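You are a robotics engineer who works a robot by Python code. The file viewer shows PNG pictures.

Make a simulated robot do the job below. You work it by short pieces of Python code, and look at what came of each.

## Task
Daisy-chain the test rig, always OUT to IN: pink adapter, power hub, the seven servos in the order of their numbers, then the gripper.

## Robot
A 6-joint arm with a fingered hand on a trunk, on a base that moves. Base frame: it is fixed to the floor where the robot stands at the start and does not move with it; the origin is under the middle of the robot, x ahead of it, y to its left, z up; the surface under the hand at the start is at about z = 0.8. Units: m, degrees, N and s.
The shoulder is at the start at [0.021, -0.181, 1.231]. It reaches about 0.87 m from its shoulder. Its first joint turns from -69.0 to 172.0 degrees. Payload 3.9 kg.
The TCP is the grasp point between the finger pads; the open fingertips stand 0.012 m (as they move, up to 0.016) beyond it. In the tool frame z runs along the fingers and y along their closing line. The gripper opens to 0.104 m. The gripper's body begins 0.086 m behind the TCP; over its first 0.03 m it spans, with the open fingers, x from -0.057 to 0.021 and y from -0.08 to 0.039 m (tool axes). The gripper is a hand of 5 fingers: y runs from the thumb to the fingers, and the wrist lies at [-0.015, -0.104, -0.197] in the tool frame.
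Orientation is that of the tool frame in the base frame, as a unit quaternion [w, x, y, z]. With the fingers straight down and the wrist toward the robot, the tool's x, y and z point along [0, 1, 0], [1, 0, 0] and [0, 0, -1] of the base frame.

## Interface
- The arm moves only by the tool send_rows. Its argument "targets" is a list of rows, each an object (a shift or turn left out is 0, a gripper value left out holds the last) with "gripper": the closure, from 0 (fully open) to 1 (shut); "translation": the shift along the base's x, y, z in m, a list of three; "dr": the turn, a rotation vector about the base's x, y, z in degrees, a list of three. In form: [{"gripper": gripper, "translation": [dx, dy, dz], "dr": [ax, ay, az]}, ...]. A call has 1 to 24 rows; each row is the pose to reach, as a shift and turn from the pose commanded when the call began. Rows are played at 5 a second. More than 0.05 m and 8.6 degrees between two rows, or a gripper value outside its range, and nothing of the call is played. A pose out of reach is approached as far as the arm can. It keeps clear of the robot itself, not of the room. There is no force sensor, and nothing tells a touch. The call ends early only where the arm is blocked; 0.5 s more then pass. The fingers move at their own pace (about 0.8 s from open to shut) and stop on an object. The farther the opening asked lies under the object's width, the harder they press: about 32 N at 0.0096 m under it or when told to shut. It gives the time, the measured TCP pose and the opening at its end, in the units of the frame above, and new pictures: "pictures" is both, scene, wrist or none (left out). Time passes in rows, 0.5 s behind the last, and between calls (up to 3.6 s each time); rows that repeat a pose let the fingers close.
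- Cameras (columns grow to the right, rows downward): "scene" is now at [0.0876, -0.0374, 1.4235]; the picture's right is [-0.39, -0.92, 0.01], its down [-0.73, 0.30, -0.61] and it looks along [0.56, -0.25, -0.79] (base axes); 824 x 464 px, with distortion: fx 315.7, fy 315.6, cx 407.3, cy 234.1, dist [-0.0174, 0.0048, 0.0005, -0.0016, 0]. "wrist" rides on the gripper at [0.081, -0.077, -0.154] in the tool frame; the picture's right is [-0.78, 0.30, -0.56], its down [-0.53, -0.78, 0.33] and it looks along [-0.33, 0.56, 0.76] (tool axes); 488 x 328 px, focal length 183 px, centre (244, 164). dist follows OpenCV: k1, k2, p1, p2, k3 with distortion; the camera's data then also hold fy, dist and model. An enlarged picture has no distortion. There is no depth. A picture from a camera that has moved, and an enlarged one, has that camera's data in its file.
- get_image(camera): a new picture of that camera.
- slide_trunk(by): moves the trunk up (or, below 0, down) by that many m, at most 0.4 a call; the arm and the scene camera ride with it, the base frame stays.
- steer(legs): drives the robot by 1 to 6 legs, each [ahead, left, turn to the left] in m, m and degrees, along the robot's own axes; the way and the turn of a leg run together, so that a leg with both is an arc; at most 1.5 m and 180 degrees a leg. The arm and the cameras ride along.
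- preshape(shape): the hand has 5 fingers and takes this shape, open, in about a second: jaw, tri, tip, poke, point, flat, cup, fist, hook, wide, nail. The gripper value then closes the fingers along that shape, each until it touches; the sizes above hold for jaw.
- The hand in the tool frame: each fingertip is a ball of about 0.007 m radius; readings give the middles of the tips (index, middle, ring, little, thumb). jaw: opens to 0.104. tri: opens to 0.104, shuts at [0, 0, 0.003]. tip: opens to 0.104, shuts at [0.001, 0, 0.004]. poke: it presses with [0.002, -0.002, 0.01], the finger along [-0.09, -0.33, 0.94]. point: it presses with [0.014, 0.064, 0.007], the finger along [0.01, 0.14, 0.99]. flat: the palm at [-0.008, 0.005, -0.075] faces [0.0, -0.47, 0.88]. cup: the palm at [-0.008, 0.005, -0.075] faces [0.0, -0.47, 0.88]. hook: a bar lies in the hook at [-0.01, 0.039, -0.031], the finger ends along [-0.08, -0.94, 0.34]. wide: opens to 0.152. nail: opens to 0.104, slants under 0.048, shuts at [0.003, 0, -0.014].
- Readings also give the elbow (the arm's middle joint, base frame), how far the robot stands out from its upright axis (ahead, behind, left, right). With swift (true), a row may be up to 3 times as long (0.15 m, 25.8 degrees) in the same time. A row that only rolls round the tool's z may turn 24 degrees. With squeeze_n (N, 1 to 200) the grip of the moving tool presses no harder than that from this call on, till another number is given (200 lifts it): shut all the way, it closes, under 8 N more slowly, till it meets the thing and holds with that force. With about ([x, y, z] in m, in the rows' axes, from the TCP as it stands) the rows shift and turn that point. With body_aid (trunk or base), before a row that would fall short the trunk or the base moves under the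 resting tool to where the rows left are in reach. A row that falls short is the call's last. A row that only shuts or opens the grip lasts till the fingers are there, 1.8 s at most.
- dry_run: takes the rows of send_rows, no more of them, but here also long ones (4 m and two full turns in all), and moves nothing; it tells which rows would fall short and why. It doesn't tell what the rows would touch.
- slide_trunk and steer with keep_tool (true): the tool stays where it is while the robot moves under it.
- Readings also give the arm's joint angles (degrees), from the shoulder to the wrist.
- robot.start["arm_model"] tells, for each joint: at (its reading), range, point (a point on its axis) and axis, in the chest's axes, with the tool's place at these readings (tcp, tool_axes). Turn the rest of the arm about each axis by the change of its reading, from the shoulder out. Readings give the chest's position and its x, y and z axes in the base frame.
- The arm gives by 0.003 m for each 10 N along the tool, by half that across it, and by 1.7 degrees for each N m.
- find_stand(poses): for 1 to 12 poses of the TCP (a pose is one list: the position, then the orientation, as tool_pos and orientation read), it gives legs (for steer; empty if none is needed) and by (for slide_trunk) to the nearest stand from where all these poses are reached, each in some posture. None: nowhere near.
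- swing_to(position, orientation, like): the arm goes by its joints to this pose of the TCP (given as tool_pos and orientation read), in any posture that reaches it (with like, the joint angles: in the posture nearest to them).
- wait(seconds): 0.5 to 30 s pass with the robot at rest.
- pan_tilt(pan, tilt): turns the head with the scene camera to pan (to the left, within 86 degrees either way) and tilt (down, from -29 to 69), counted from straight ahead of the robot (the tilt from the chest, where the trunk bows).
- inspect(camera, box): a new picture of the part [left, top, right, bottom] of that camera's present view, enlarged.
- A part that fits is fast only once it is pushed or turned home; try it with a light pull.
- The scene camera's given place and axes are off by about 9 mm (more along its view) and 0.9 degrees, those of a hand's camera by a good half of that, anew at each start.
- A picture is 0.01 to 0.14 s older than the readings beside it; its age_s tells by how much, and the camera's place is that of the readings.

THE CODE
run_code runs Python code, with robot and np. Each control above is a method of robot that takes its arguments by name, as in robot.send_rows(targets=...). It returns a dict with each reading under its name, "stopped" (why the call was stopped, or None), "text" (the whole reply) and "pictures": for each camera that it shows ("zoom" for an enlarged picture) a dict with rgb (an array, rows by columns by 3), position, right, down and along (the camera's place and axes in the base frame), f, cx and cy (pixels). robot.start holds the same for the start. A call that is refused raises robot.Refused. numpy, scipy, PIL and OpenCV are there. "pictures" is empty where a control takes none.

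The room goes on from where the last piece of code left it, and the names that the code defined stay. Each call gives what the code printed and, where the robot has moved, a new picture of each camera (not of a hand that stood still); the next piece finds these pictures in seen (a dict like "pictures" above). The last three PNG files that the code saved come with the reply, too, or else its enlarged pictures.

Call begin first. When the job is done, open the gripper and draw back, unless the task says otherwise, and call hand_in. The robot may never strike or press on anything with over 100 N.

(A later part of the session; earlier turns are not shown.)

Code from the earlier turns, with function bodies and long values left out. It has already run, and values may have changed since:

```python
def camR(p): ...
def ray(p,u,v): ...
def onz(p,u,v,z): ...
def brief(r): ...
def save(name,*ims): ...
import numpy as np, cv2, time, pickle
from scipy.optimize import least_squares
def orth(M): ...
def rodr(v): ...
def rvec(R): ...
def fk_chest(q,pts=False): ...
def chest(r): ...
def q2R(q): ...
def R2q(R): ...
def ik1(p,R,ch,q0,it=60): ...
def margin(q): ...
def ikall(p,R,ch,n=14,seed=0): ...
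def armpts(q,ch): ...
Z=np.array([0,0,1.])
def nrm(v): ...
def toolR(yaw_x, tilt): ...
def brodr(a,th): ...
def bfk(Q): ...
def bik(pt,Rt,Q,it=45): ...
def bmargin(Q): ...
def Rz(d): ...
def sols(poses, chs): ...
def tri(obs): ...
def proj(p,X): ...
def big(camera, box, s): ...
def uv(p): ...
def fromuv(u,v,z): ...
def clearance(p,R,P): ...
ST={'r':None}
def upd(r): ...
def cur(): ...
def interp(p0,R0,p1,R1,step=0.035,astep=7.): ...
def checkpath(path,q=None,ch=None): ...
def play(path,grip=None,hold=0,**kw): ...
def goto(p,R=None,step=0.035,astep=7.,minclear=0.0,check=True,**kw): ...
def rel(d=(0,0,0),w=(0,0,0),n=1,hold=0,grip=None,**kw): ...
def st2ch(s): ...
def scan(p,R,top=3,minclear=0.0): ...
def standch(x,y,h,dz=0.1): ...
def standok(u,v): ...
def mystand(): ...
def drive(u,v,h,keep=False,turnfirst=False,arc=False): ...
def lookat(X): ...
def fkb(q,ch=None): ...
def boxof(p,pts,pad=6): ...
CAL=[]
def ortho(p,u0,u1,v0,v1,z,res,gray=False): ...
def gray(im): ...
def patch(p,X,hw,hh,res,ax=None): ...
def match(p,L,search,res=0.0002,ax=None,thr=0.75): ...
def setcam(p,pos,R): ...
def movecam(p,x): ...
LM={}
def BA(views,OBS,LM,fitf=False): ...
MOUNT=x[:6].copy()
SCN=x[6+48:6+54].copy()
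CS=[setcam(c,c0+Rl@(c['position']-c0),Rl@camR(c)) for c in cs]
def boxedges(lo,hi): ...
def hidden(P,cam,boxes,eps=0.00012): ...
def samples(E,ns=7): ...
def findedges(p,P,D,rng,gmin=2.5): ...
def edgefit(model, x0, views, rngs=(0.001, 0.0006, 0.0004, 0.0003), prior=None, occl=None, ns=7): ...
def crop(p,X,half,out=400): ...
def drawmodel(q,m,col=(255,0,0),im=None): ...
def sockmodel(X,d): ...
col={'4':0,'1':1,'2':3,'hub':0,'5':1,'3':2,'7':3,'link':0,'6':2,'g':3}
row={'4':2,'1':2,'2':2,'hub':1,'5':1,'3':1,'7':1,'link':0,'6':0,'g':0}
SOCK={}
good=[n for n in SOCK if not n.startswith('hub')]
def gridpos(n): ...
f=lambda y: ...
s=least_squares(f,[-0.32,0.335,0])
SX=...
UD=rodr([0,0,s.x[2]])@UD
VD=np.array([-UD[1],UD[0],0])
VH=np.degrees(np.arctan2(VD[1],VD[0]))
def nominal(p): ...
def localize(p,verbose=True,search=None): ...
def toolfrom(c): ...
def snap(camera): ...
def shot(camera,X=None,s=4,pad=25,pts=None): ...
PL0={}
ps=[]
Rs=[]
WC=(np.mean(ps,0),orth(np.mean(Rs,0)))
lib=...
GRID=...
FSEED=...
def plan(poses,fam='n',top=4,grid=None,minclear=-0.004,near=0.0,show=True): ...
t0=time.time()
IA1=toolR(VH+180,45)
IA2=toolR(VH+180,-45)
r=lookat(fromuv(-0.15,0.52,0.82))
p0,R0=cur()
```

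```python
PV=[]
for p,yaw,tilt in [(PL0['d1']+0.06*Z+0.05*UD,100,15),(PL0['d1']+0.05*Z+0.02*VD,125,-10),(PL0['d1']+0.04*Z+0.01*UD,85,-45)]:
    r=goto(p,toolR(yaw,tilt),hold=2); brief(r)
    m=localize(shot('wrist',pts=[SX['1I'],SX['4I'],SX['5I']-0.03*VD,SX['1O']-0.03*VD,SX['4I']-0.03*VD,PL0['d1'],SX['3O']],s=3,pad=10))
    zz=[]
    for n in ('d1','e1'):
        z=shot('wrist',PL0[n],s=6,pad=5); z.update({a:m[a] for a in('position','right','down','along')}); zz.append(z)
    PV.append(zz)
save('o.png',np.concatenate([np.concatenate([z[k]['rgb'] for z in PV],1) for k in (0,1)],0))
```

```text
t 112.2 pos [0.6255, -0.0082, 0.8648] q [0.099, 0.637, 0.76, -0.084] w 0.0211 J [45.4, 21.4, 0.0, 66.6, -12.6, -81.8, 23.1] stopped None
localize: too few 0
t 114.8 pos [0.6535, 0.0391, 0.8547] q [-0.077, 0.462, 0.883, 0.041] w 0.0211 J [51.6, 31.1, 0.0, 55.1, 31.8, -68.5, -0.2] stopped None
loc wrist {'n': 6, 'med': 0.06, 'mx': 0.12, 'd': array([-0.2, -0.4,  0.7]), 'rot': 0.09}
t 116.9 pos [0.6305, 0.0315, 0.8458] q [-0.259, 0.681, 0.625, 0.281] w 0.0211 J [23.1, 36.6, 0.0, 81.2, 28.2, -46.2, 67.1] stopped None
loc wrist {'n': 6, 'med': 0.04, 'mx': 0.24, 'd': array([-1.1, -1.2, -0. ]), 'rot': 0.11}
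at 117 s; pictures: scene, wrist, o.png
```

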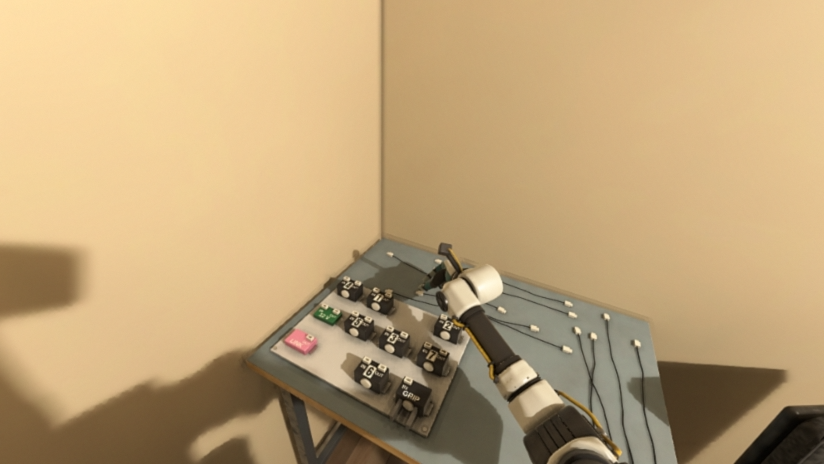

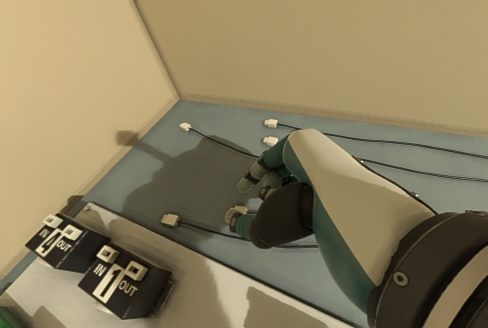

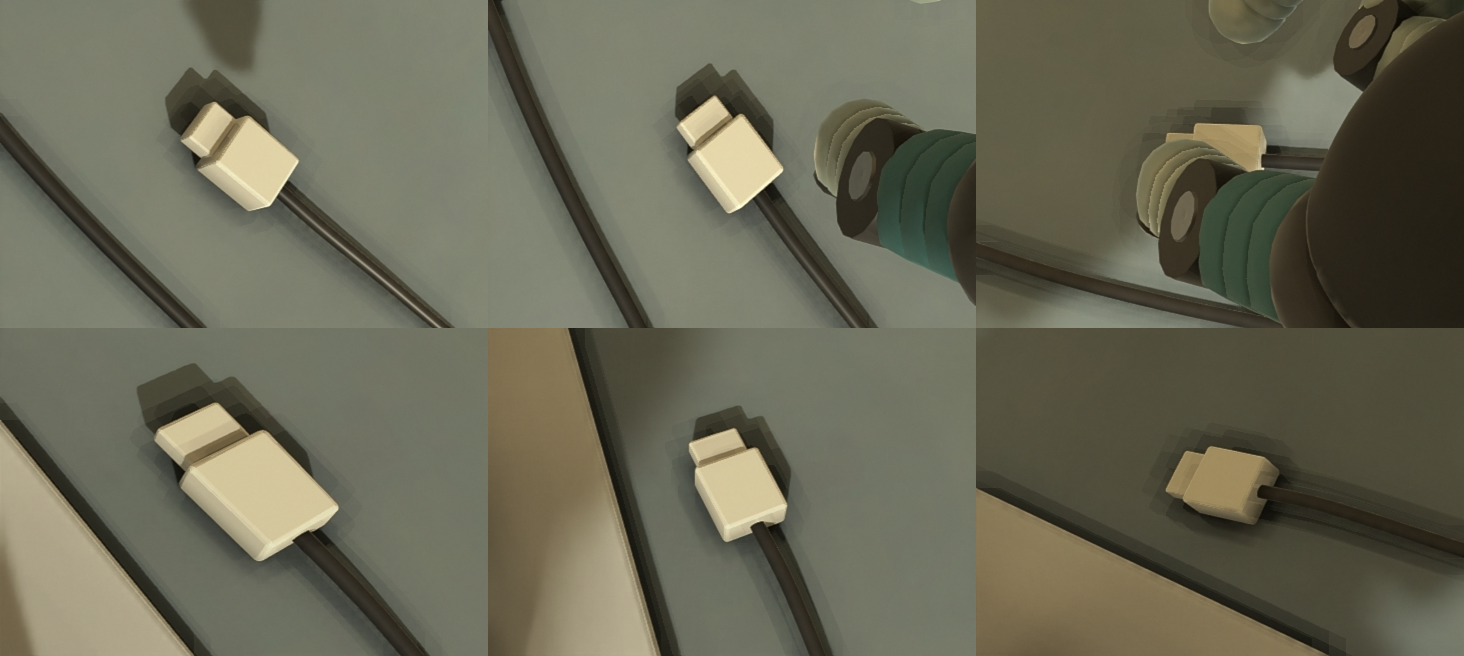

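```python
def plugmodel(X,R,d=None):
    L,W,T,l,w,t=PD if d is None else d
    b=([-L/2,-W/2,-T/2],[L/2,W/2,T/2]); n=([L/2-0.001,-w/2,-t/2],[L/2+l,w/2,t/2])
    E=boxedges(*b)+boxedges([L/2,-w/2,-t/2],n[1])
    return E,[b,n],X,R
PD=[0.014,0.012,0.008,0.007,0.009,0.004]
vs=[PV[1][1],PV[2][1],CS[6],CS[7],CS[8]]
y0=np.r_[PL0['e1'],np.radians(88),PD]
mod=lambda y,i:plugmodel(y[:3],rodr([0,0,y[3]]),y[4:])
Xe=tri([(PV[1][1],742-488,483-328),(PV[2][1],1236-976,476-328)]); print(Xe,uv(Xe[0]))
y0[:3]=Xe[0]-0.004*Z
y,info=edgefit(mod,y0,vs,rngs=(0.002,0.0015,0.001,0.0006,0.0004,0.0003)); print(uv(y[:3]),np.degrees(y[3]),y[4:]*1000,info)
save('o.png',*[drawmodel(crop(v,y[:3],0.018,360),mod(y,0)) for v in vs[:4]])
```

```text
(array([0.6149, 0.1287, 0.7967]), array([0.0004, 0.0004])) [-0.2408  0.5802  0.7967]
[-0.2392  0.579   0.7961] 88.76820789698226 [13.2778 12.5614  5.9441  6.071   9.0713  4.6223] {'n': 308, 'vis': 482, 'inl': 224, 'med': 0.29, 'sd': array([0.    , 0.0001, 0.0002, 0.0024, 0.    , 0.    , 0.0002, 0.0001, 0.    , 0.0002])}
at 117 s; pictures: o.png
```

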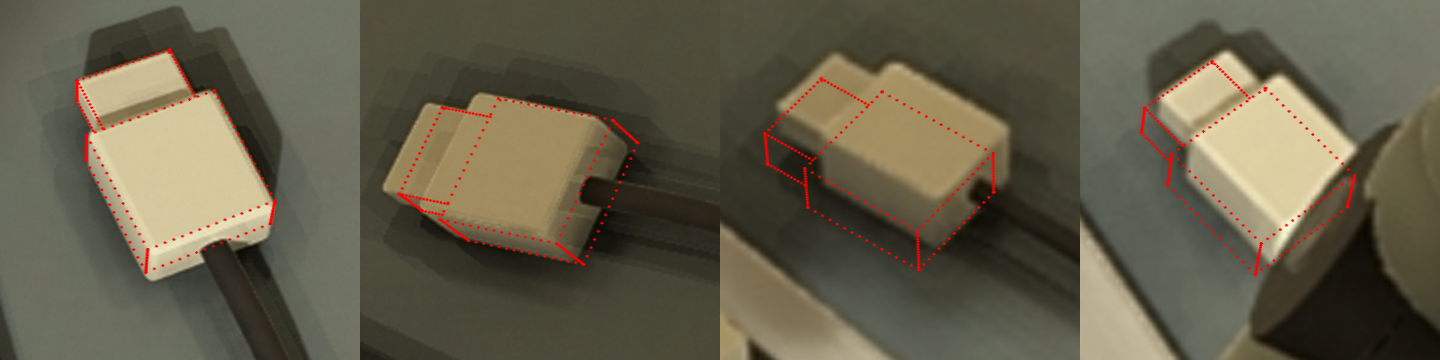

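```python
cr=[crop(v,y[:3],0.018,360) for v in vs[:4]]
pts=[[(148,250),(193,232),(212,197),(192,227)],[(274,203),(240,118),(289,130),(277,150)],[(213,92),(120,95),(172,63),(200,75)],[(90,137),(62,210),(103,133),(108,148)]]
C=[]
for l in pts:
    X,e=tri([(c,*q) for c,q in zip(cr,l)]); C.append(X); print(uv(X)*1000,e*1000)
C=np.array(C); d=C[2]+C[3]-C[0]-C[1]
PD=[0.014,0.012,0.008,0.0065,0.009,0.004]
y0=np.r_[C.mean(0)-0.004*Z,np.arctan2(d[1],d[0]),PD]
y,info=edgefit(mod,y0,vs,rngs=(0.001,0.0007,0.0005,0.0004,0.0003)); print(uv(y[:3]),np.degrees(y[3]),y[4:]*1000,info)
save('o.png',*[drawmodel(crop(v,y[:3],0.016,360),mod(y,0)) for v in vs[:4]])
```

```text
[-229.1231  573.5276  805.6336] [0.4307 0.8389 0.6937 0.6242]
[-231.2142  585.0674  805.7364] [0.4088 0.6414 0.7452 1.5386]
[-243.0168  582.452   807.318 ] [0.1809 0.2832 0.2832 0.1394]
[-240.5392  570.709   807.805 ] [0.2532 0.1051 0.5186 0.7852]
[-0.2353  0.5776  0.8042] 87.33933664903526 [13.5545 11.7596  7.2665  6.1885  8.9405  3.5404] {'n': 457, 'vis': 483, 'inl': 368, 'med': 0.28, 'sd': array([0.    , 0.    , 0.0001, 0.0019, 0.0001, 0.    , 0.0001, 0.0001, 0.    , 0.0001])}
at 117 s; pictures: o.png
```

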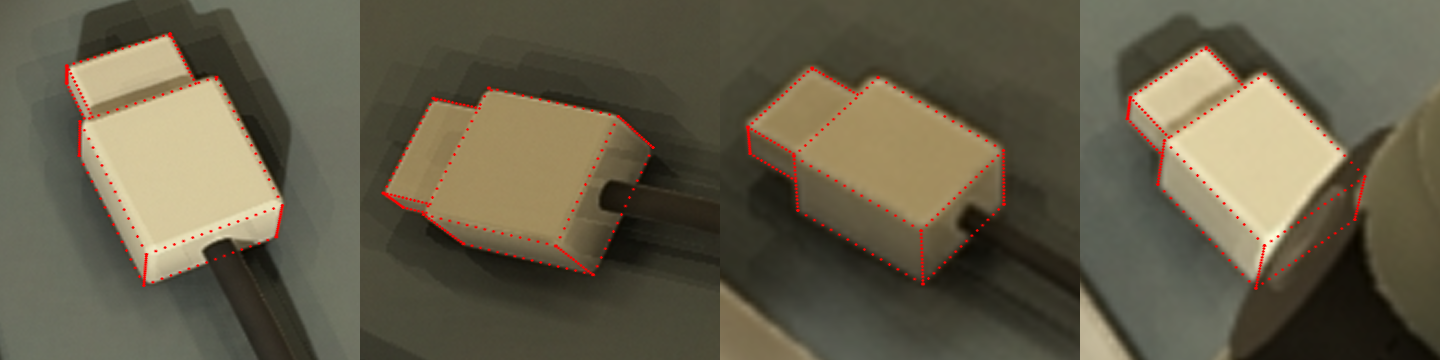

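```python
lib='''
def rbox(lo,hi,r,cam,skipback=False):
    lo=np.array(lo,float); hi=np.array(hi,float); E=[]; I=np.eye(3)
    for ax in range(3):
        a,b=[k for k in range(3) if k!=ax]
        for sa in (-1,1):
            for sb in (-1,1):
                if skipback and a==0 and sa<0: continue
                A=lo.copy(); A[a]=(hi[a]-r) if sa>0 else (lo[a]+r); A[b]=(hi[b]-r) if sb>0 else (lo[b]+r); B=A.copy(); B[ax]=hi[ax]
                v=cam-(A+B)/2; va,vb=v[a]*sa,v[b]*sb; h=np.hypot(va,vb)
                if va>0 and vb<=0: n=(-vb/h,va/h)
                elif vb>0 and va<=0: n=(vb/h,-va/h)
                else: n=(0.7071,0.7071)
                o=r*(n[0]*sa*I[a]+n[1]*sb*I[b]); E.append((A+o,B+o))
    return E
def plugmodel(X,R,cam,d=None):
    L,W,T,l,w,t,r1,r2=PD if d is None else d
    c=R.T@(np.array(cam)-X)
    lo,hi=np.array([-L/2,-W/2,-T/2]),np.array([L/2,W/2,T/2]); nlo,nhi=np.array([L/2,-w/2,-t/2]),np.array([L/2+l,w/2,t/2])
    E=rbox(lo,hi,r1,c)+rbox(nlo,nhi,r2,c,True)
    return E,[(lo+0.3*r1,hi-0.3*r1),(nlo+0.3*r2-[0.002,0,0],nhi-0.3*r2)],X,R
def gradimg(p,sg):
    if 'g' not in p: p['g']=gray(p['rgb']); p['valid']=(p['rgb'].max(2)>0).astype(np.uint8)
    g=cv2.GaussianBlur(np.sqrt(p['g']+10),(0,0),sg); return cv2.Sobel(g,cv2.CV_32F,1,0),cv2.Sobel(g,cv2.CV_32F,0,1)
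def plugmask(p):
    im=p['rgb'].astype(np.float32); R_,G_,B_=im[...,0],im[...,1],im[...,2]
    return R_,G_,B_
def flatplug(p,X0,h0,dpos=0.008,dh=25,z=0.8042):
    # coarse search by edge response, then edge fit; plug lying flat
    X0=np.array([X0[0],X0[1],z]); q=crop(p,X0,0.022+dpos,int(2*(0.022+dpos)/0.00025)); gx,gy=gradimg(q,1.5); best=(-1,)
    D2=np.array([[a,b,0] for a in np.arange(-dpos,dpos+1e-6,0.0005) for b in np.arange(-dpos,dpos+1e-6,0.0005)])
    for h in np.arange(h0-dh,h0+dh+0.1,4.):
        E,Bx,pos,R=plugmodel(X0,Rz(h),q['position']); P,D=samples(E,5); vis=~hidden(P,R.T@(q['position']-pos),Bx); P=pos+P[vis]@R.T; D=D[vis]@R.T
        t=proj(q,P+D*1e-4)-proj(q,P); t/=np.linalg.norm(t,axis=1)[:,None]
        a=np.round(proj(q,P[None]+D2[:,None])).astype(int).clip(0,gx.shape[0]-1)
        GX,GY=gx[a[...,1],a[...,0]],gy[a[...,1],a[...,0]]
        s=(np.sqrt(np.abs(-GX*t[:,1]+GY*t[:,0]))-0.5*np.sqrt(np.abs(GX*t[:,0]+GY*t[:,1]))).mean(1); k=s.argmax()
        if s[k]>best[0]: best=(s[k],X0+D2[k],h)
    mod=lambda y,i:plugmodel(np.array([y[0],y[1],z]),rodr([0,0,y[2]]),p['position'])
    y,info=edgefit(mod,[best[1][0],best[1][1],np.radians(best[2])],[p],rngs=(0.0008,0.0005,0.0003)); info.pop('sd')
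    X=np.array([y[0],y[1],z]); print('plug',np.round(uv(X)*1000,1),'heading',round(np.degrees(y[2]),1),info)
    return X,float(np.degrees(y[2])),drawmodel(crop(p,X,0.02,300),mod(y,0))
'''
open('lib9.py','w').write(lib); exec(lib)
PD=[0.014,0.012,0.008,0.006,0.009,0.004,0.0008,0.0004]
mod=lambda y,i:plugmodel(y[:3],rodr([0,0,y[3]]),vs[i]['position'],y[4:])
y,info=edgefit(mod,np.r_[y[:4],PD],vs,rngs=(0.0005,0.0004,0.0003,0.0003)); print(uv(y[:3]),np.degrees(y[3]),y[4:]*1000,info)
ims=[drawmodel(crop(v,y[:3],0.016,300),mod(y,i)) for i,v in enumerate(vs[:3])]
X,h,im=flatplug(PV[1][0],PL0['d1'],90); D1=(X,h)
save('o.png',*ims,im)
```

```text
[-0.2353  0.5776  0.8042] 87.322004516912 [13.5216 11.7296  7.208   6.1728  8.8708  3.4583 -0.0708 -0.1542] {'n': 459, 'vis': 481, 'inl': 368, 'med': 0.29, 'sd': array([0.    , 0.    , 0.0001, 0.0019, 0.0001, 0.0001, 0.0001, 0.0001, 0.0001, 0.0002, 0.0002, 0.0002])}
plug [-157.9  616.   804.2] heading 96.5 {'n': 93, 'vis': 105, 'inl': 68, 'med': 0.27}
at 117 s; pictures: o.png
```

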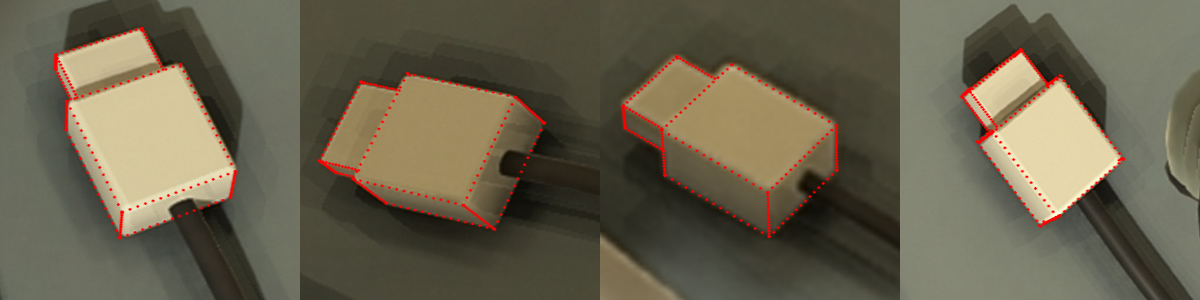

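```python
PD=[0.0138,0.0119,0.0075,0.0061,0.0090,0.0037,0.0005,0.0003]
PC=np.array([0,0,0.0037])
LMP=lambda:[L['X']+d for L in LM.values() for d in (0.012*(UD+VD),-0.012*(UD+VD),0.012*(UD-VD),0.012*(VD-UD))]
def wloc(s=3,verbose=True):
    p=nominal(snap('wrist')); pts=np.array(LMP()); ok=((pts-p['position'])@p['along'])>0.03; px=proj(p,pts[ok])
    k=(px[:,0]>-10)&(px[:,0]<300)&(px[:,1]>-10)&(px[:,1]<338)
    if k.sum()<4: p['loc']=None; return p
    b=[min(px[k,0].min(),205)-4,min(px[k,1].min(),170)-4,max(px[k,0].max(),270)+4,max(px[k,1].max(),230)+4]
    return localize(big('wrist',b,s),verbose)
def relto(pt,Rt,p,R,**kw):
    d=pt-p; w=np.degrees(rvec(Rt@R.T)); n=max(1,int(np.ceil(max(np.linalg.norm(d)/kw.pop('step',0.02),np.linalg.norm(w)/5))))
    return rel(d,w,n=n,**kw)
X,h=D1; Rg=toolR(h,-45); pg=np.array([X[0],X[1],0.8074])-Rg@PC
print(checkpath(interp(*cur(),pg,Rg)))
r=goto(pg+0.02*Z,Rg,minclear=-0.01)
c=wloc(); p,R=toolfrom(c); print((p-pg)*1000,(cur()[0]-pg)*1000)
r=relto(pg+0.006*Z,Rg,p,R,hold=1); brief(r)
a=shot('wrist',X,s=4,pad=5); lookat(X); b=shot('scene',X+0.03*UD,s=6,pad=5)
save('o.png',a['rgb'],b['rgb'])
```

```text
{'ok': True, 'n': 2, 'q': array([ 29.,  37.,   0.,  68.,  49., -42.,  40.]), 'margin': np.float64(59.7), 'clear': (0.023, 'palm-table'), 'jump': np.float64(14.4)}
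loc wrist {'n': 6, 'med': 0.07, 'mx': 0.15, 'd': array([-1.1, -1. , -0.2]), 'rot': 0.21}
[-1.1363 -0.2169 18.5352] [ 0.3615 -1.2516 19.6837]
t 118.5 pos [0.6358, 0.0377, 0.8177] q [-0.285, 0.614, 0.69, 0.255] w 0.0211 J [28.2, 37.3, 0.0, 70.5, 48.0, -43.4, 41.8] stopped None
at 120 s; pictures: scene, wrist, o.png
```

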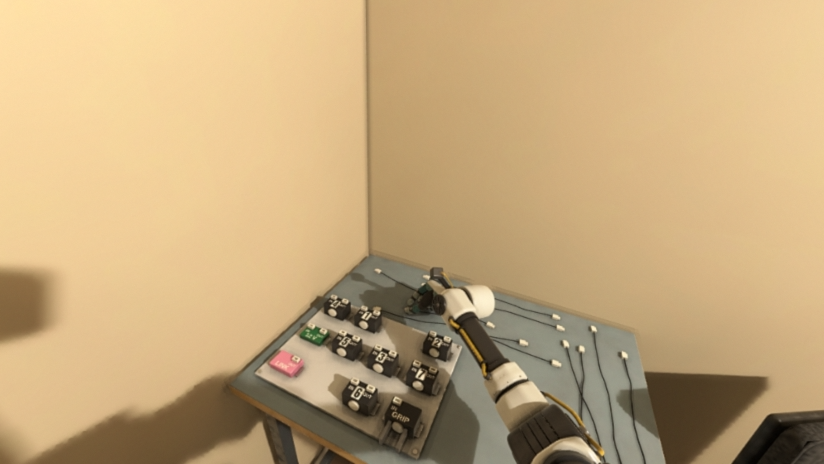

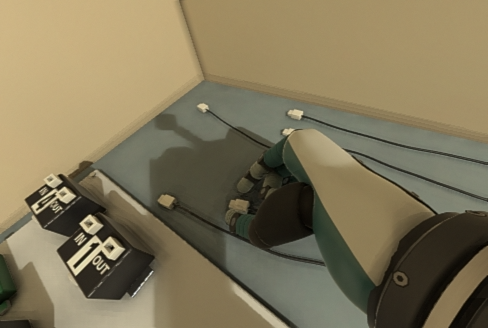

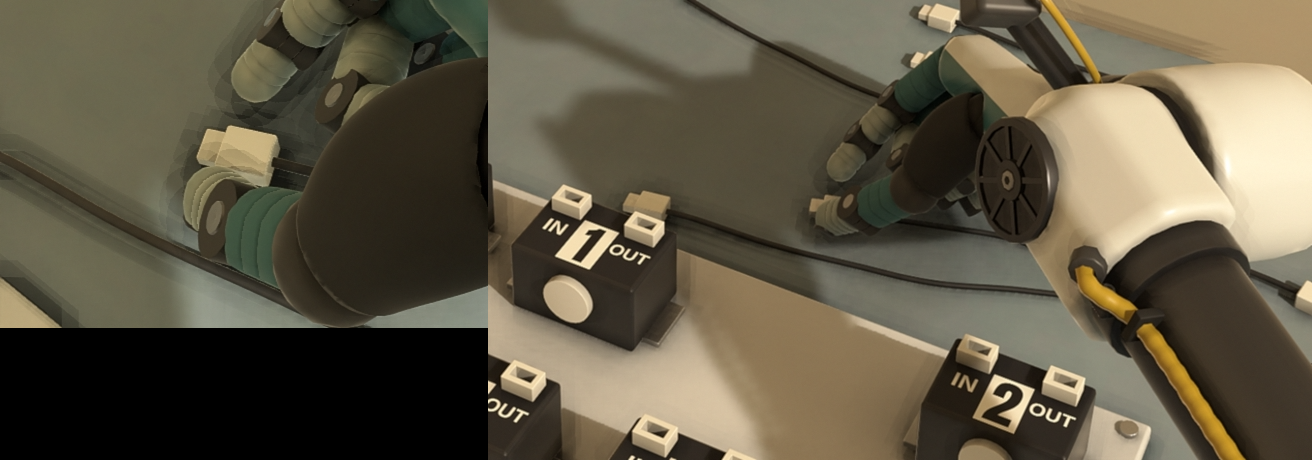

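```python
def err(pt,Rt):
    c=wloc(verbose=False); p,R=toolfrom(c); print('  true-target mm',np.round(uv(p-pt)*1000,2),'rot',np.round(uv(np.degrees(rvec(R@Rt.T))),2),'read',np.round(uv(cur()[0]-pt)*1000,1),c['loc'] and c['loc']['n']); return p,R,c
err(pg,Rg)
for k in range(4):
    r=rel([0,0,-0.002],hold=1); p,R,c=err(pg,Rg); print(r['fingertips'])
a=shot('wrist',X,s=6,pad=5); b=shot('scene',X+0.03*UD,s=6,pad=5)
save('o.png',a['rgb'],b['rgb'])
```

```text
true-target mm [-0.38 -0.63  7.08] rot [ 0.1  -0.16  0.05] read [0.2 1.  7.7] 6
  true-target mm [-0.6  -0.17  4.46] rot [ 0.03 -0.12  0.06] read [0.5 2.5 4.9] 6
[[0.0002, 0.0172, 0.004], [-0.0089, -0.0039, -0.0472], [-0.0259, -0.0071, -0.0553], [-0.0374, -0.0081, -0.0612], [0.0002, -0.019, 0.0037]]
  true-target mm [-1.31 -0.26  2.55] rot [ 0.04 -0.12  0.04] read [-0.2  1.9  3.3] 6
[[0.0002, 0.0172, 0.004], [-0.0089, -0.0039, -0.0472], [-0.0259, -0.0071, -0.0553], [-0.0374, -0.0081, -0.0612], [0.0002, -0.019, 0.0037]]
  true-target mm [-0.19  0.99  1.16] rot [ 0.11 -0.14  0.04] read [0.5 2.5 1.5] 6
[[0.0002, 0.0172, 0.004], [-0.0089, -0.0039, -0.0472], [-0.0259, -0.0071, -0.0553], [-0.0374, -0.0081, -0.0612], [0.0001, -0.0187, 0.0029]]
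  true-target mm [0.12 0.79 0.83] rot [ 0.17 -0.04  0.03] read [0.9 2.4 1.3] 6
[[0.0002, 0.0172, 0.004], [-0.0089, -0.0039, -0.0472], [-0.0259, -0.0071, -0.0553], [-0.0374, -0.0081, -0.0612], [0.0001, -0.0187, 0.0029]]
at 122 s; pictures: scene, wrist, o.png
```

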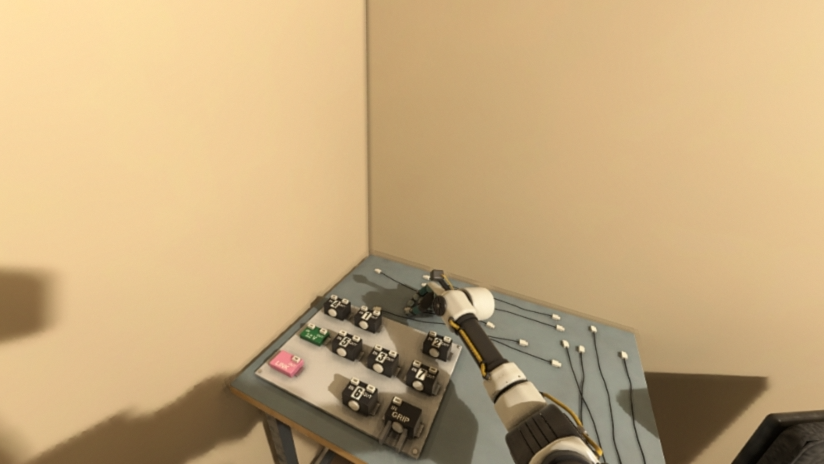

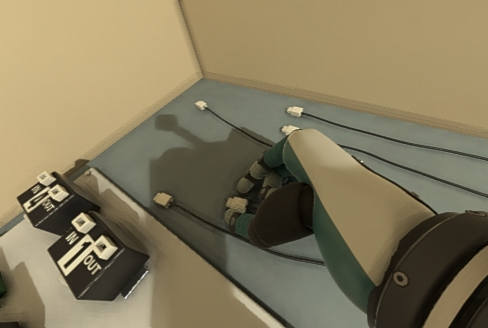

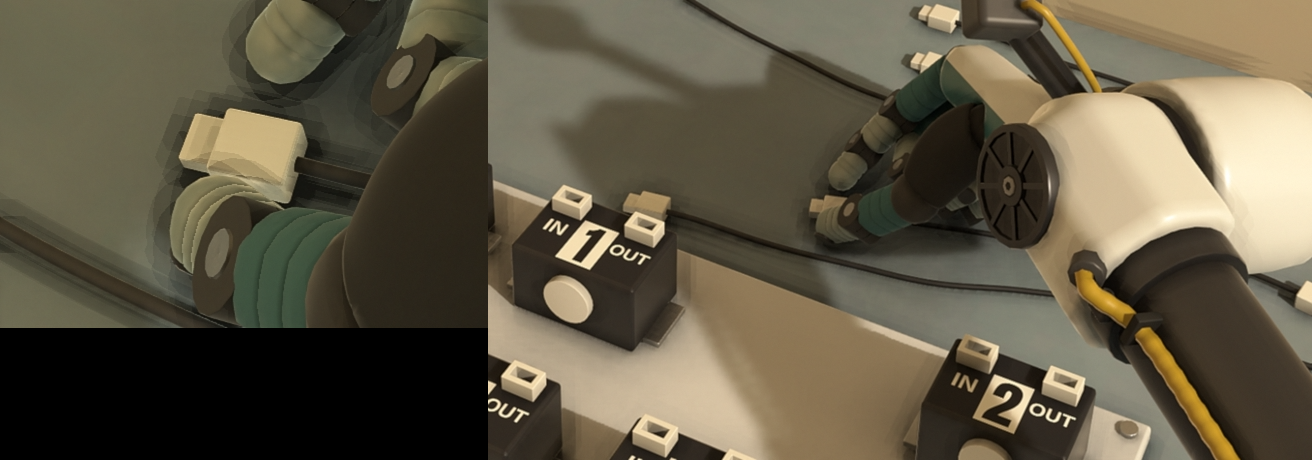

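```python
r=rel([0,0,0.001],hold=0)
r=rel(grip=1.0,hold=4,squeeze_n=10); print(r['grip_width'],r['fingertips'][0],r['fingertips'][4]); err(pg,Rg)
a=shot('wrist',X,s=6,pad=5)
r=rel([0,0,0.02],n=4,hold=1); print(r['grip_width'],r['fingertips'][0],r['fingertips'][4])
b=shot('wrist',X+0.02*Z,s=6,pad=5); c=shot('scene',X+0.02*Z,s=6,pad=5)
save('o.png',a['rgb'],b['rgb'],crop(nominal(c),X+0.02*Z,0.04,328)['rgb'])
```

```text
0.0098 [0.0005, 0.011, 0.0025] [0.0011, -0.0121, 0.0029]
  true-target mm [-0.19  0.54  1.04] rot [ 0.12 -0.18  0.06] read [0.5 2.  1.3] 6
0.0 [0.0016, 0.0055, 0.0036] [0.0001, -0.0052, 0.0029]
at 126 s; pictures: scene, wrist, o.png
```

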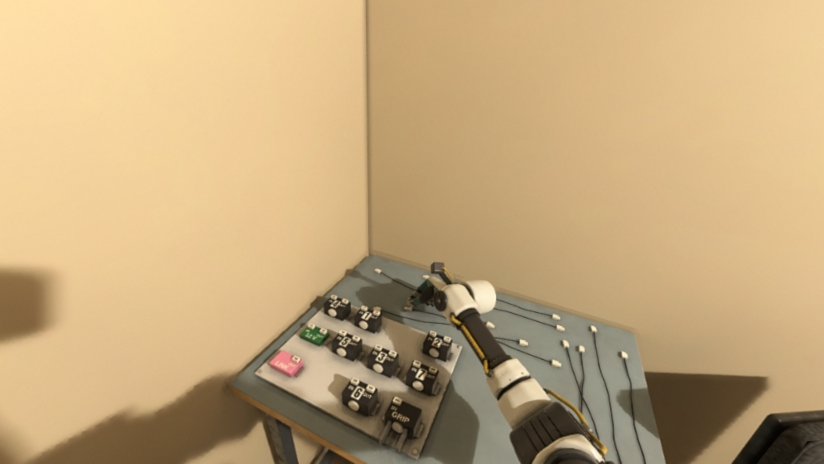

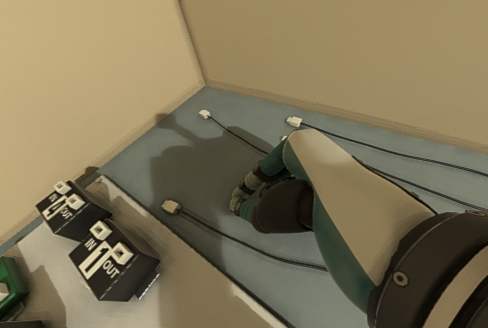

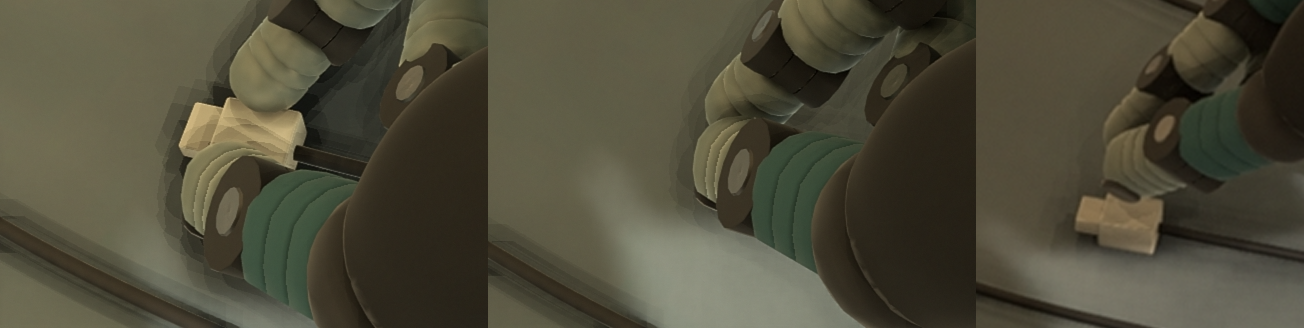

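```python
r=rel([0,0,0.07],n=3,grip=0.87)
p0,R0=cur()
for p,yaw,tilt in [(fromuv(-0.15,0.40,0.90),185,-35),(fromuv(-0.2,0.42,0.90),185,-30),(fromuv(-0.15,0.42,0.90),170,-30),(fromuv(-0.2,0.42,0.90),170,-25)]:
    c=checkpath(interp(p0,R0,p,toolR(yaw,tilt))); print(c)
    if c['ok'] and c['margin']>8: break
r=goto(p,toolR(yaw,tilt)); lookat(p)
ims=[]
for sh in ['tip','nail']:
    upd(robot.preshape(shape=sh)); r=rel(grip=0.87,hold=4); print(sh,r['grip_width'],r['fingertips'])
    p,R=cur(); Xc=p+R@[0,0,-0.012]
    a=shot('wrist',Xc,s=6,pad=5); b=shot('scene',Xc,s=6,pad=5)
    ims.append(np.concatenate([crop(nominal(a),Xc,0.03,500)['rgb'],crop(nominal(b),Xc,0.045,500)['rgb']],1))
    print(R.T@nrm(b['position']-p))
save('o.png',np.concatenate(ims,0))
```

```text
{'ok': True, 'n': 13, 'q': array([  46.,   32.,    0.,   73.,   79., -109.,  -22.]), 'margin': np.float64(6.3), 'clear': (0.064, 'thumb-rig'), 'jump': np.float64(8.8)}
{'ok': True, 'n': 13, 'q': array([  57.,   25.,    0.,   59.,   65., -107.,  -31.]), 'margin': np.float64(7.8), 'clear': (0.065, 'thumb-rig'), 'jump': np.float64(9.4)}
{'ok': True, 'n': 11, 'q': array([ 37.,  38.,   0.,  85.,  78., -95., -10.]), 'margin': np.float64(19.9), 'clear': (0.065, 'thumb-rig'), 'jump': np.float64(8.2)}
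tip 0.013 [[0.0009, 0.013, 0.0045], [-0.0089, -0.0029, -0.0475], [-0.0256, -0.0069, -0.0549], [-0.0356, -0.0079, -0.0625], [0.0007, -0.0138, 0.0032]]
[ 0.8952 -0.3163 -0.3138]
nail 0.0133 [[0.0027, 0.0136, -0.0146], [-0.0089, -0.0029, -0.0475], [-0.0256, -0.0069, -0.0549], [-0.0356, -0.0079, -0.0625], [0.0028, -0.0138, -0.0144]]
[ 0.8952 -0.3163 -0.3138]
at 138 s; pictures: scene, wrist, o.png
```

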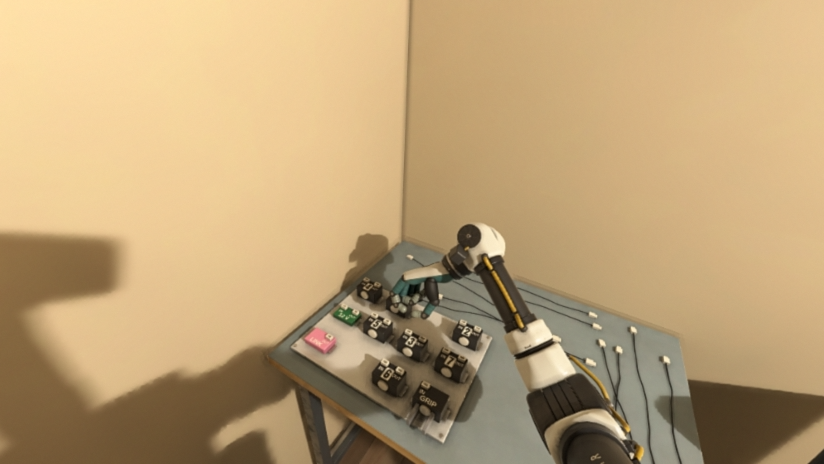

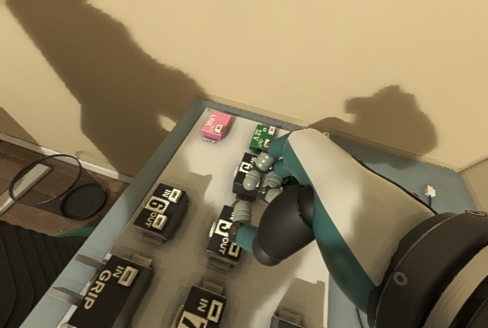

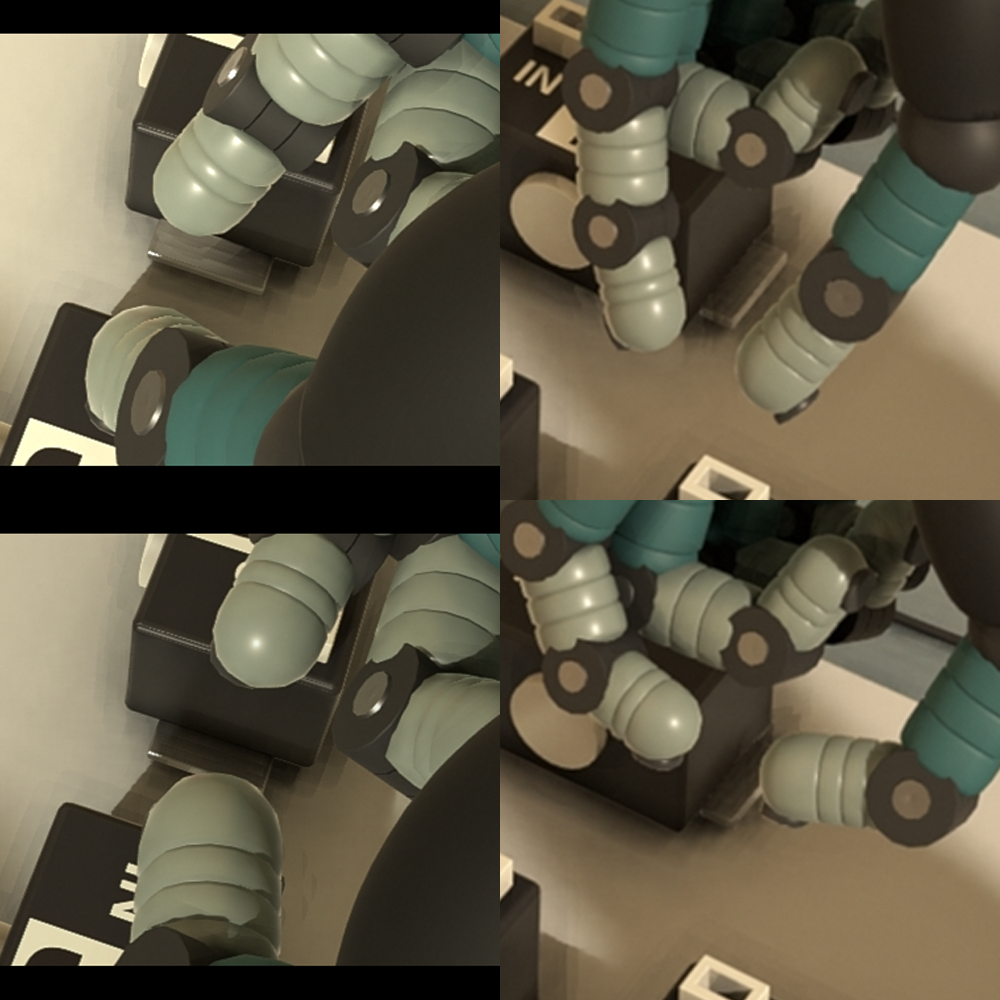

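```python
PCN=np.array([0.0027,0,-0.0145])
r=rel(grip=0.78,hold=3); print(r['grip_width'],r['fingertips'][0],r['fingertips'][4])
X,h=D1; Rg=toolR(h,0)
r=goto(fromuv(-0.15,0.55,0.91),toolR(120,-10))
r=goto(np.array([X[0],X[1],0.85])-Rg@PCN+0.015*UD,Rg,hold=1); brief(r)
c=wloc(); z=shot('wrist',X,s=6,pad=5); z.update({a:c[a] for a in('position','right','down','along')})
X,h,im=flatplug(z,X,h); D1=(X,h); save('o.png',im,z['rgb'])
```

```text
0.0232 [0.003, 0.019, -0.0139] [0.0027, -0.019, -0.0144]
t 142.6 pos [0.6312, 0.0231, 0.8327] q [0.0, 0.665, 0.747, 0.003] w 0.0232 J [43.6, 23.0, 0.0, 64.8, -1.8, -73.7, 33.5] stopped None
localize: too few 1
plug [-159.4  621.7  804.2] heading 93.2 {'n': 101, 'vis': 104, 'inl': 68, 'med': 0.42}
at 143 s; pictures: scene, wrist, o.png
```

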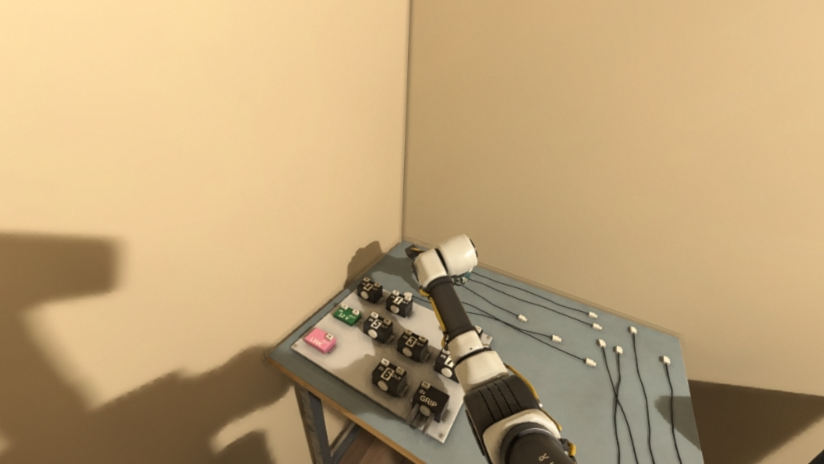

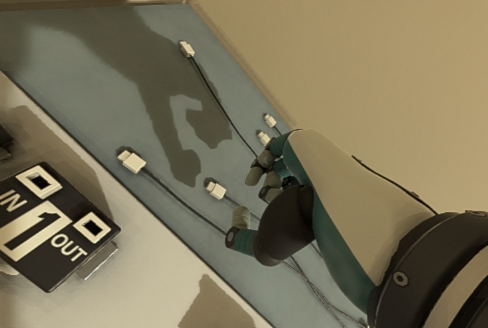

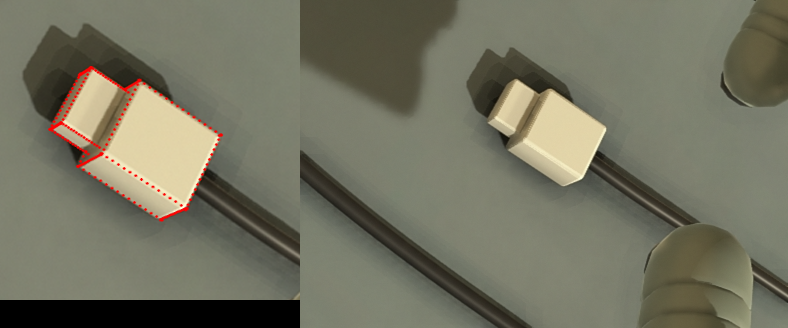

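```python
Rg=toolR(h,0); pg=np.array([X[0],X[1],0.8002+0.006])-Rg@PCN
p,R=toolfrom(c)
r=relto(pg+0.012*Z,Rg,p,R,hold=1); a=shot('wrist',X,s=6,pad=5)
r=rel([0,0,-0.012],n=3,hold=1); print(r['fingertips'][0],r['fingertips'][4],uv(cur()[0]-pg)*1000)
b=shot('wrist',X,s=6,pad=5)
r=rel(grip=1.0,hold=1,squeeze_n=5); print(r['grip_width'],r['fingertips'][0],r['fingertips'][4],uv(cur()[0]-pg)*1000)
c1=shot('wrist',X,s=6,pad=5)
r=rel([0,0,0.024],n=3,hold=1); print(r['grip_width'],r['fingertips'][0],r['fingertips'][4])
d=shot('wrist',X+0.02*Z,s=6,pad=5)
save('o.png',np.concatenate([np.concatenate([a['rgb'],b['rgb']],1),np.concatenate([c1['rgb'],d['rgb']],1)],0))
```

```text
[0.003, 0.019, -0.0139] [0.0027, -0.019, -0.0144] [-1.5328 -0.3539  1.4   ]
0.0086 [0.0031, 0.0102, -0.0145] [0.0029, -0.0127, -0.0153] [-1.5567 -0.7655  1.3   ]
0.0085 [0.0031, 0.0102, -0.0145] [0.0029, -0.0127, -0.0153]
at 148 s; pictures: scene, wrist, o.png
```

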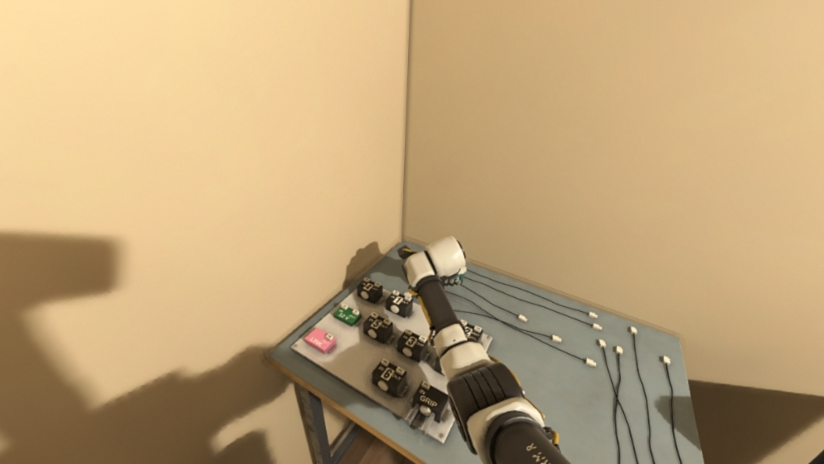

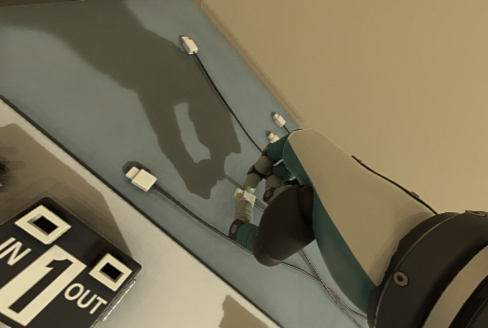

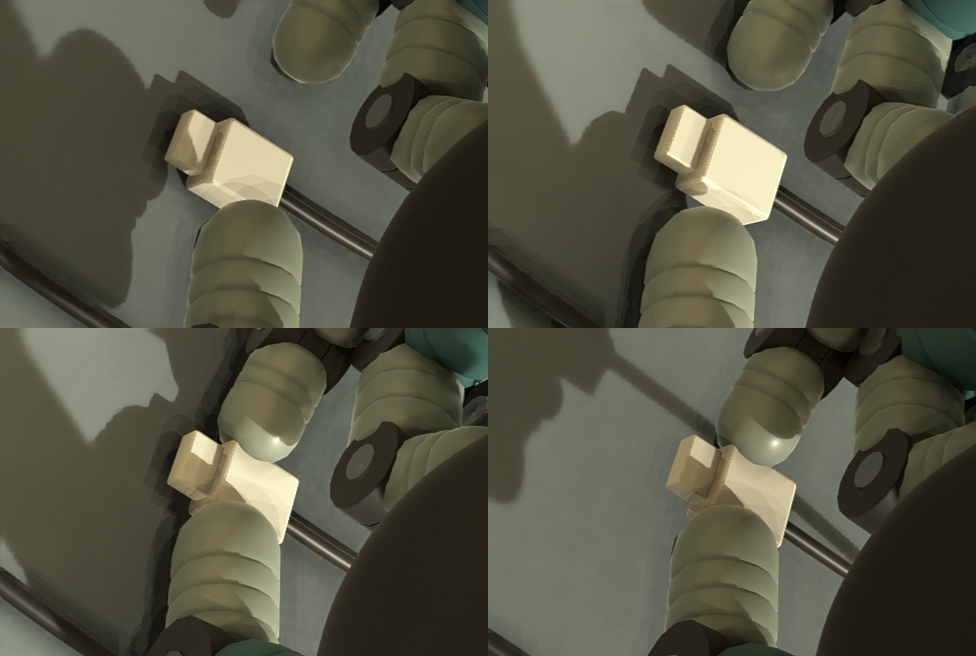

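```python
def pinchpt(pc=None):
    p,R=cur(); f=np.array(ST['r']['fingertips']); return p+R@((f[0]+f[4])/2)
def handview(half=0.02,out=330):
    X=pinchpt(); return crop(nominal(shot('wrist',X,s=6,pad=5)),X,half,out)['rgb']
r=rel(0.08*Z+0.03*UD,n=8,hold=1); a=handview()
p,R=cur(); r=goto(p,toolR(h,-35),step=0.02,astep=5); b=handview(); print(r['grip_width'])
s=shot('scene',pts=[fromuv(-0.2,0.6,0.95),fromuv(0.3,0.6,0.8),fromuv(-0.2,0.6,0.8)],s=2.5,pad=10)
save('o.png',np.concatenate([a,b],0),s['rgb'])
```

```text
0.0083
at 152 s; pictures: scene, wrist, o.png
```

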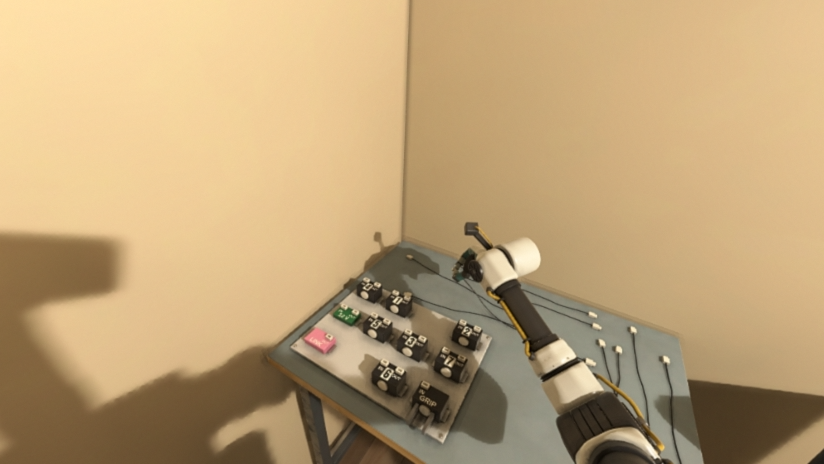

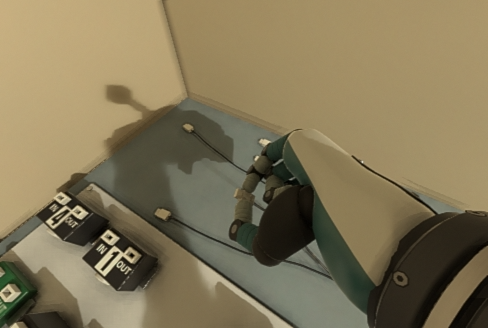

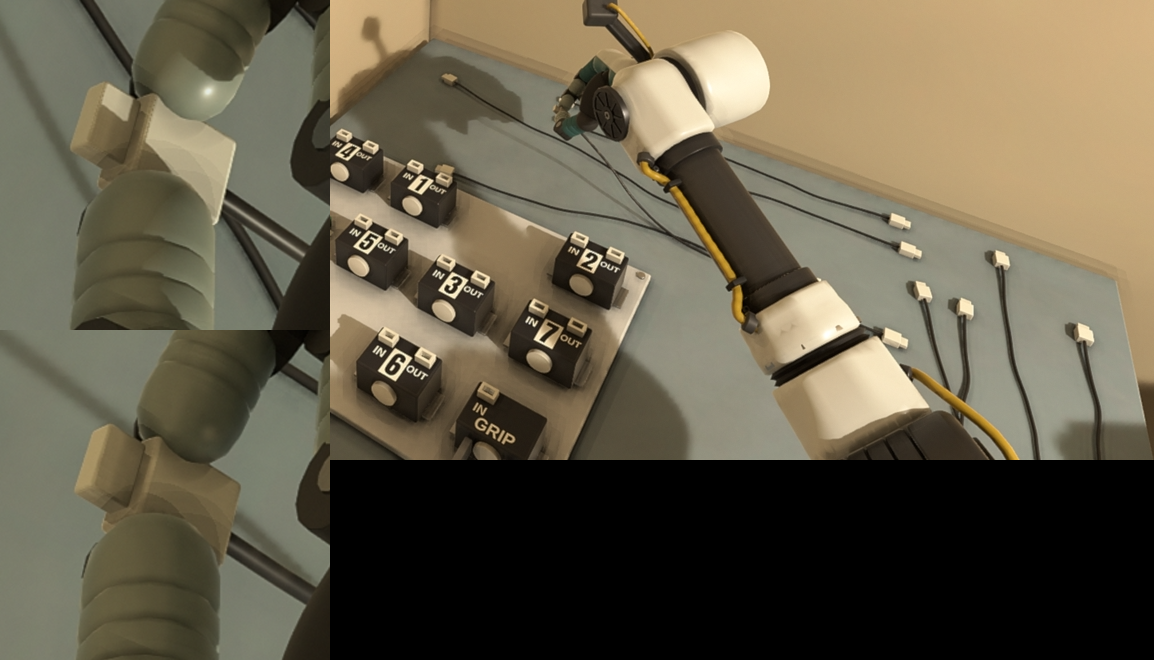

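```python
p,R=cur(); X=pinchpt(); print(uv(X))
for t in (0,20,40,55):
    Rt=toolR(h,t); print(t,checkpath(interp(p,R,X+0.03*Z-Rt@PCN,Rt)))
Rt=toolR(h,40); r=goto(X+0.03*Z-Rt@PCN,Rt,step=0.02,astep=5,hold=3); a=handview(); print(r['grip_width'])
s=shot('scene',pts=[fromuv(-0.2,0.6,0.95),fromuv(0.3,0.6,0.8),fromuv(-0.2,0.6,0.8)],s=2.5,pad=10)
save('o.png',a,s['rgb'])
```

```text
[-0.1228  0.6209  0.9106]
0 {'ok': True, 'n': 6, 'q': array([ 49.,  27.,   0.,  72.,  -0., -87.,  33.]), 'margin': np.float64(27.6), 'clear': (0.087, 'thumb-rig'), 'jump': np.float64(6.9)}
20 {'ok': True, 'n': 8, 'q': array([ 56.,  19.,   0.,  58., -23., -88.,  23.]), 'margin': np.float64(27.1), 'clear': (0.087, 'thumb-rig'), 'jump': np.float64(8.0)}
40 {'ok': True, 'n': 11, 'q': array([ 62.,  14.,   0.,  40., -43., -85.,  21.]), 'margin': np.float64(27.7), 'clear': (0.086, 'thumb-rig'), 'jump': np.float64(7.9)}
55 {'ok': True, 'n': 13, 'q': array([ 68.,  11.,   0.,  21., -58., -82.,  24.]), 'margin': np.float64(19.3), 'clear': (0.073, 'cam-rig'), 'jump': np.float64(9.4)}
0.0077
at 156 s; pictures: scene, wrist, o.png
```

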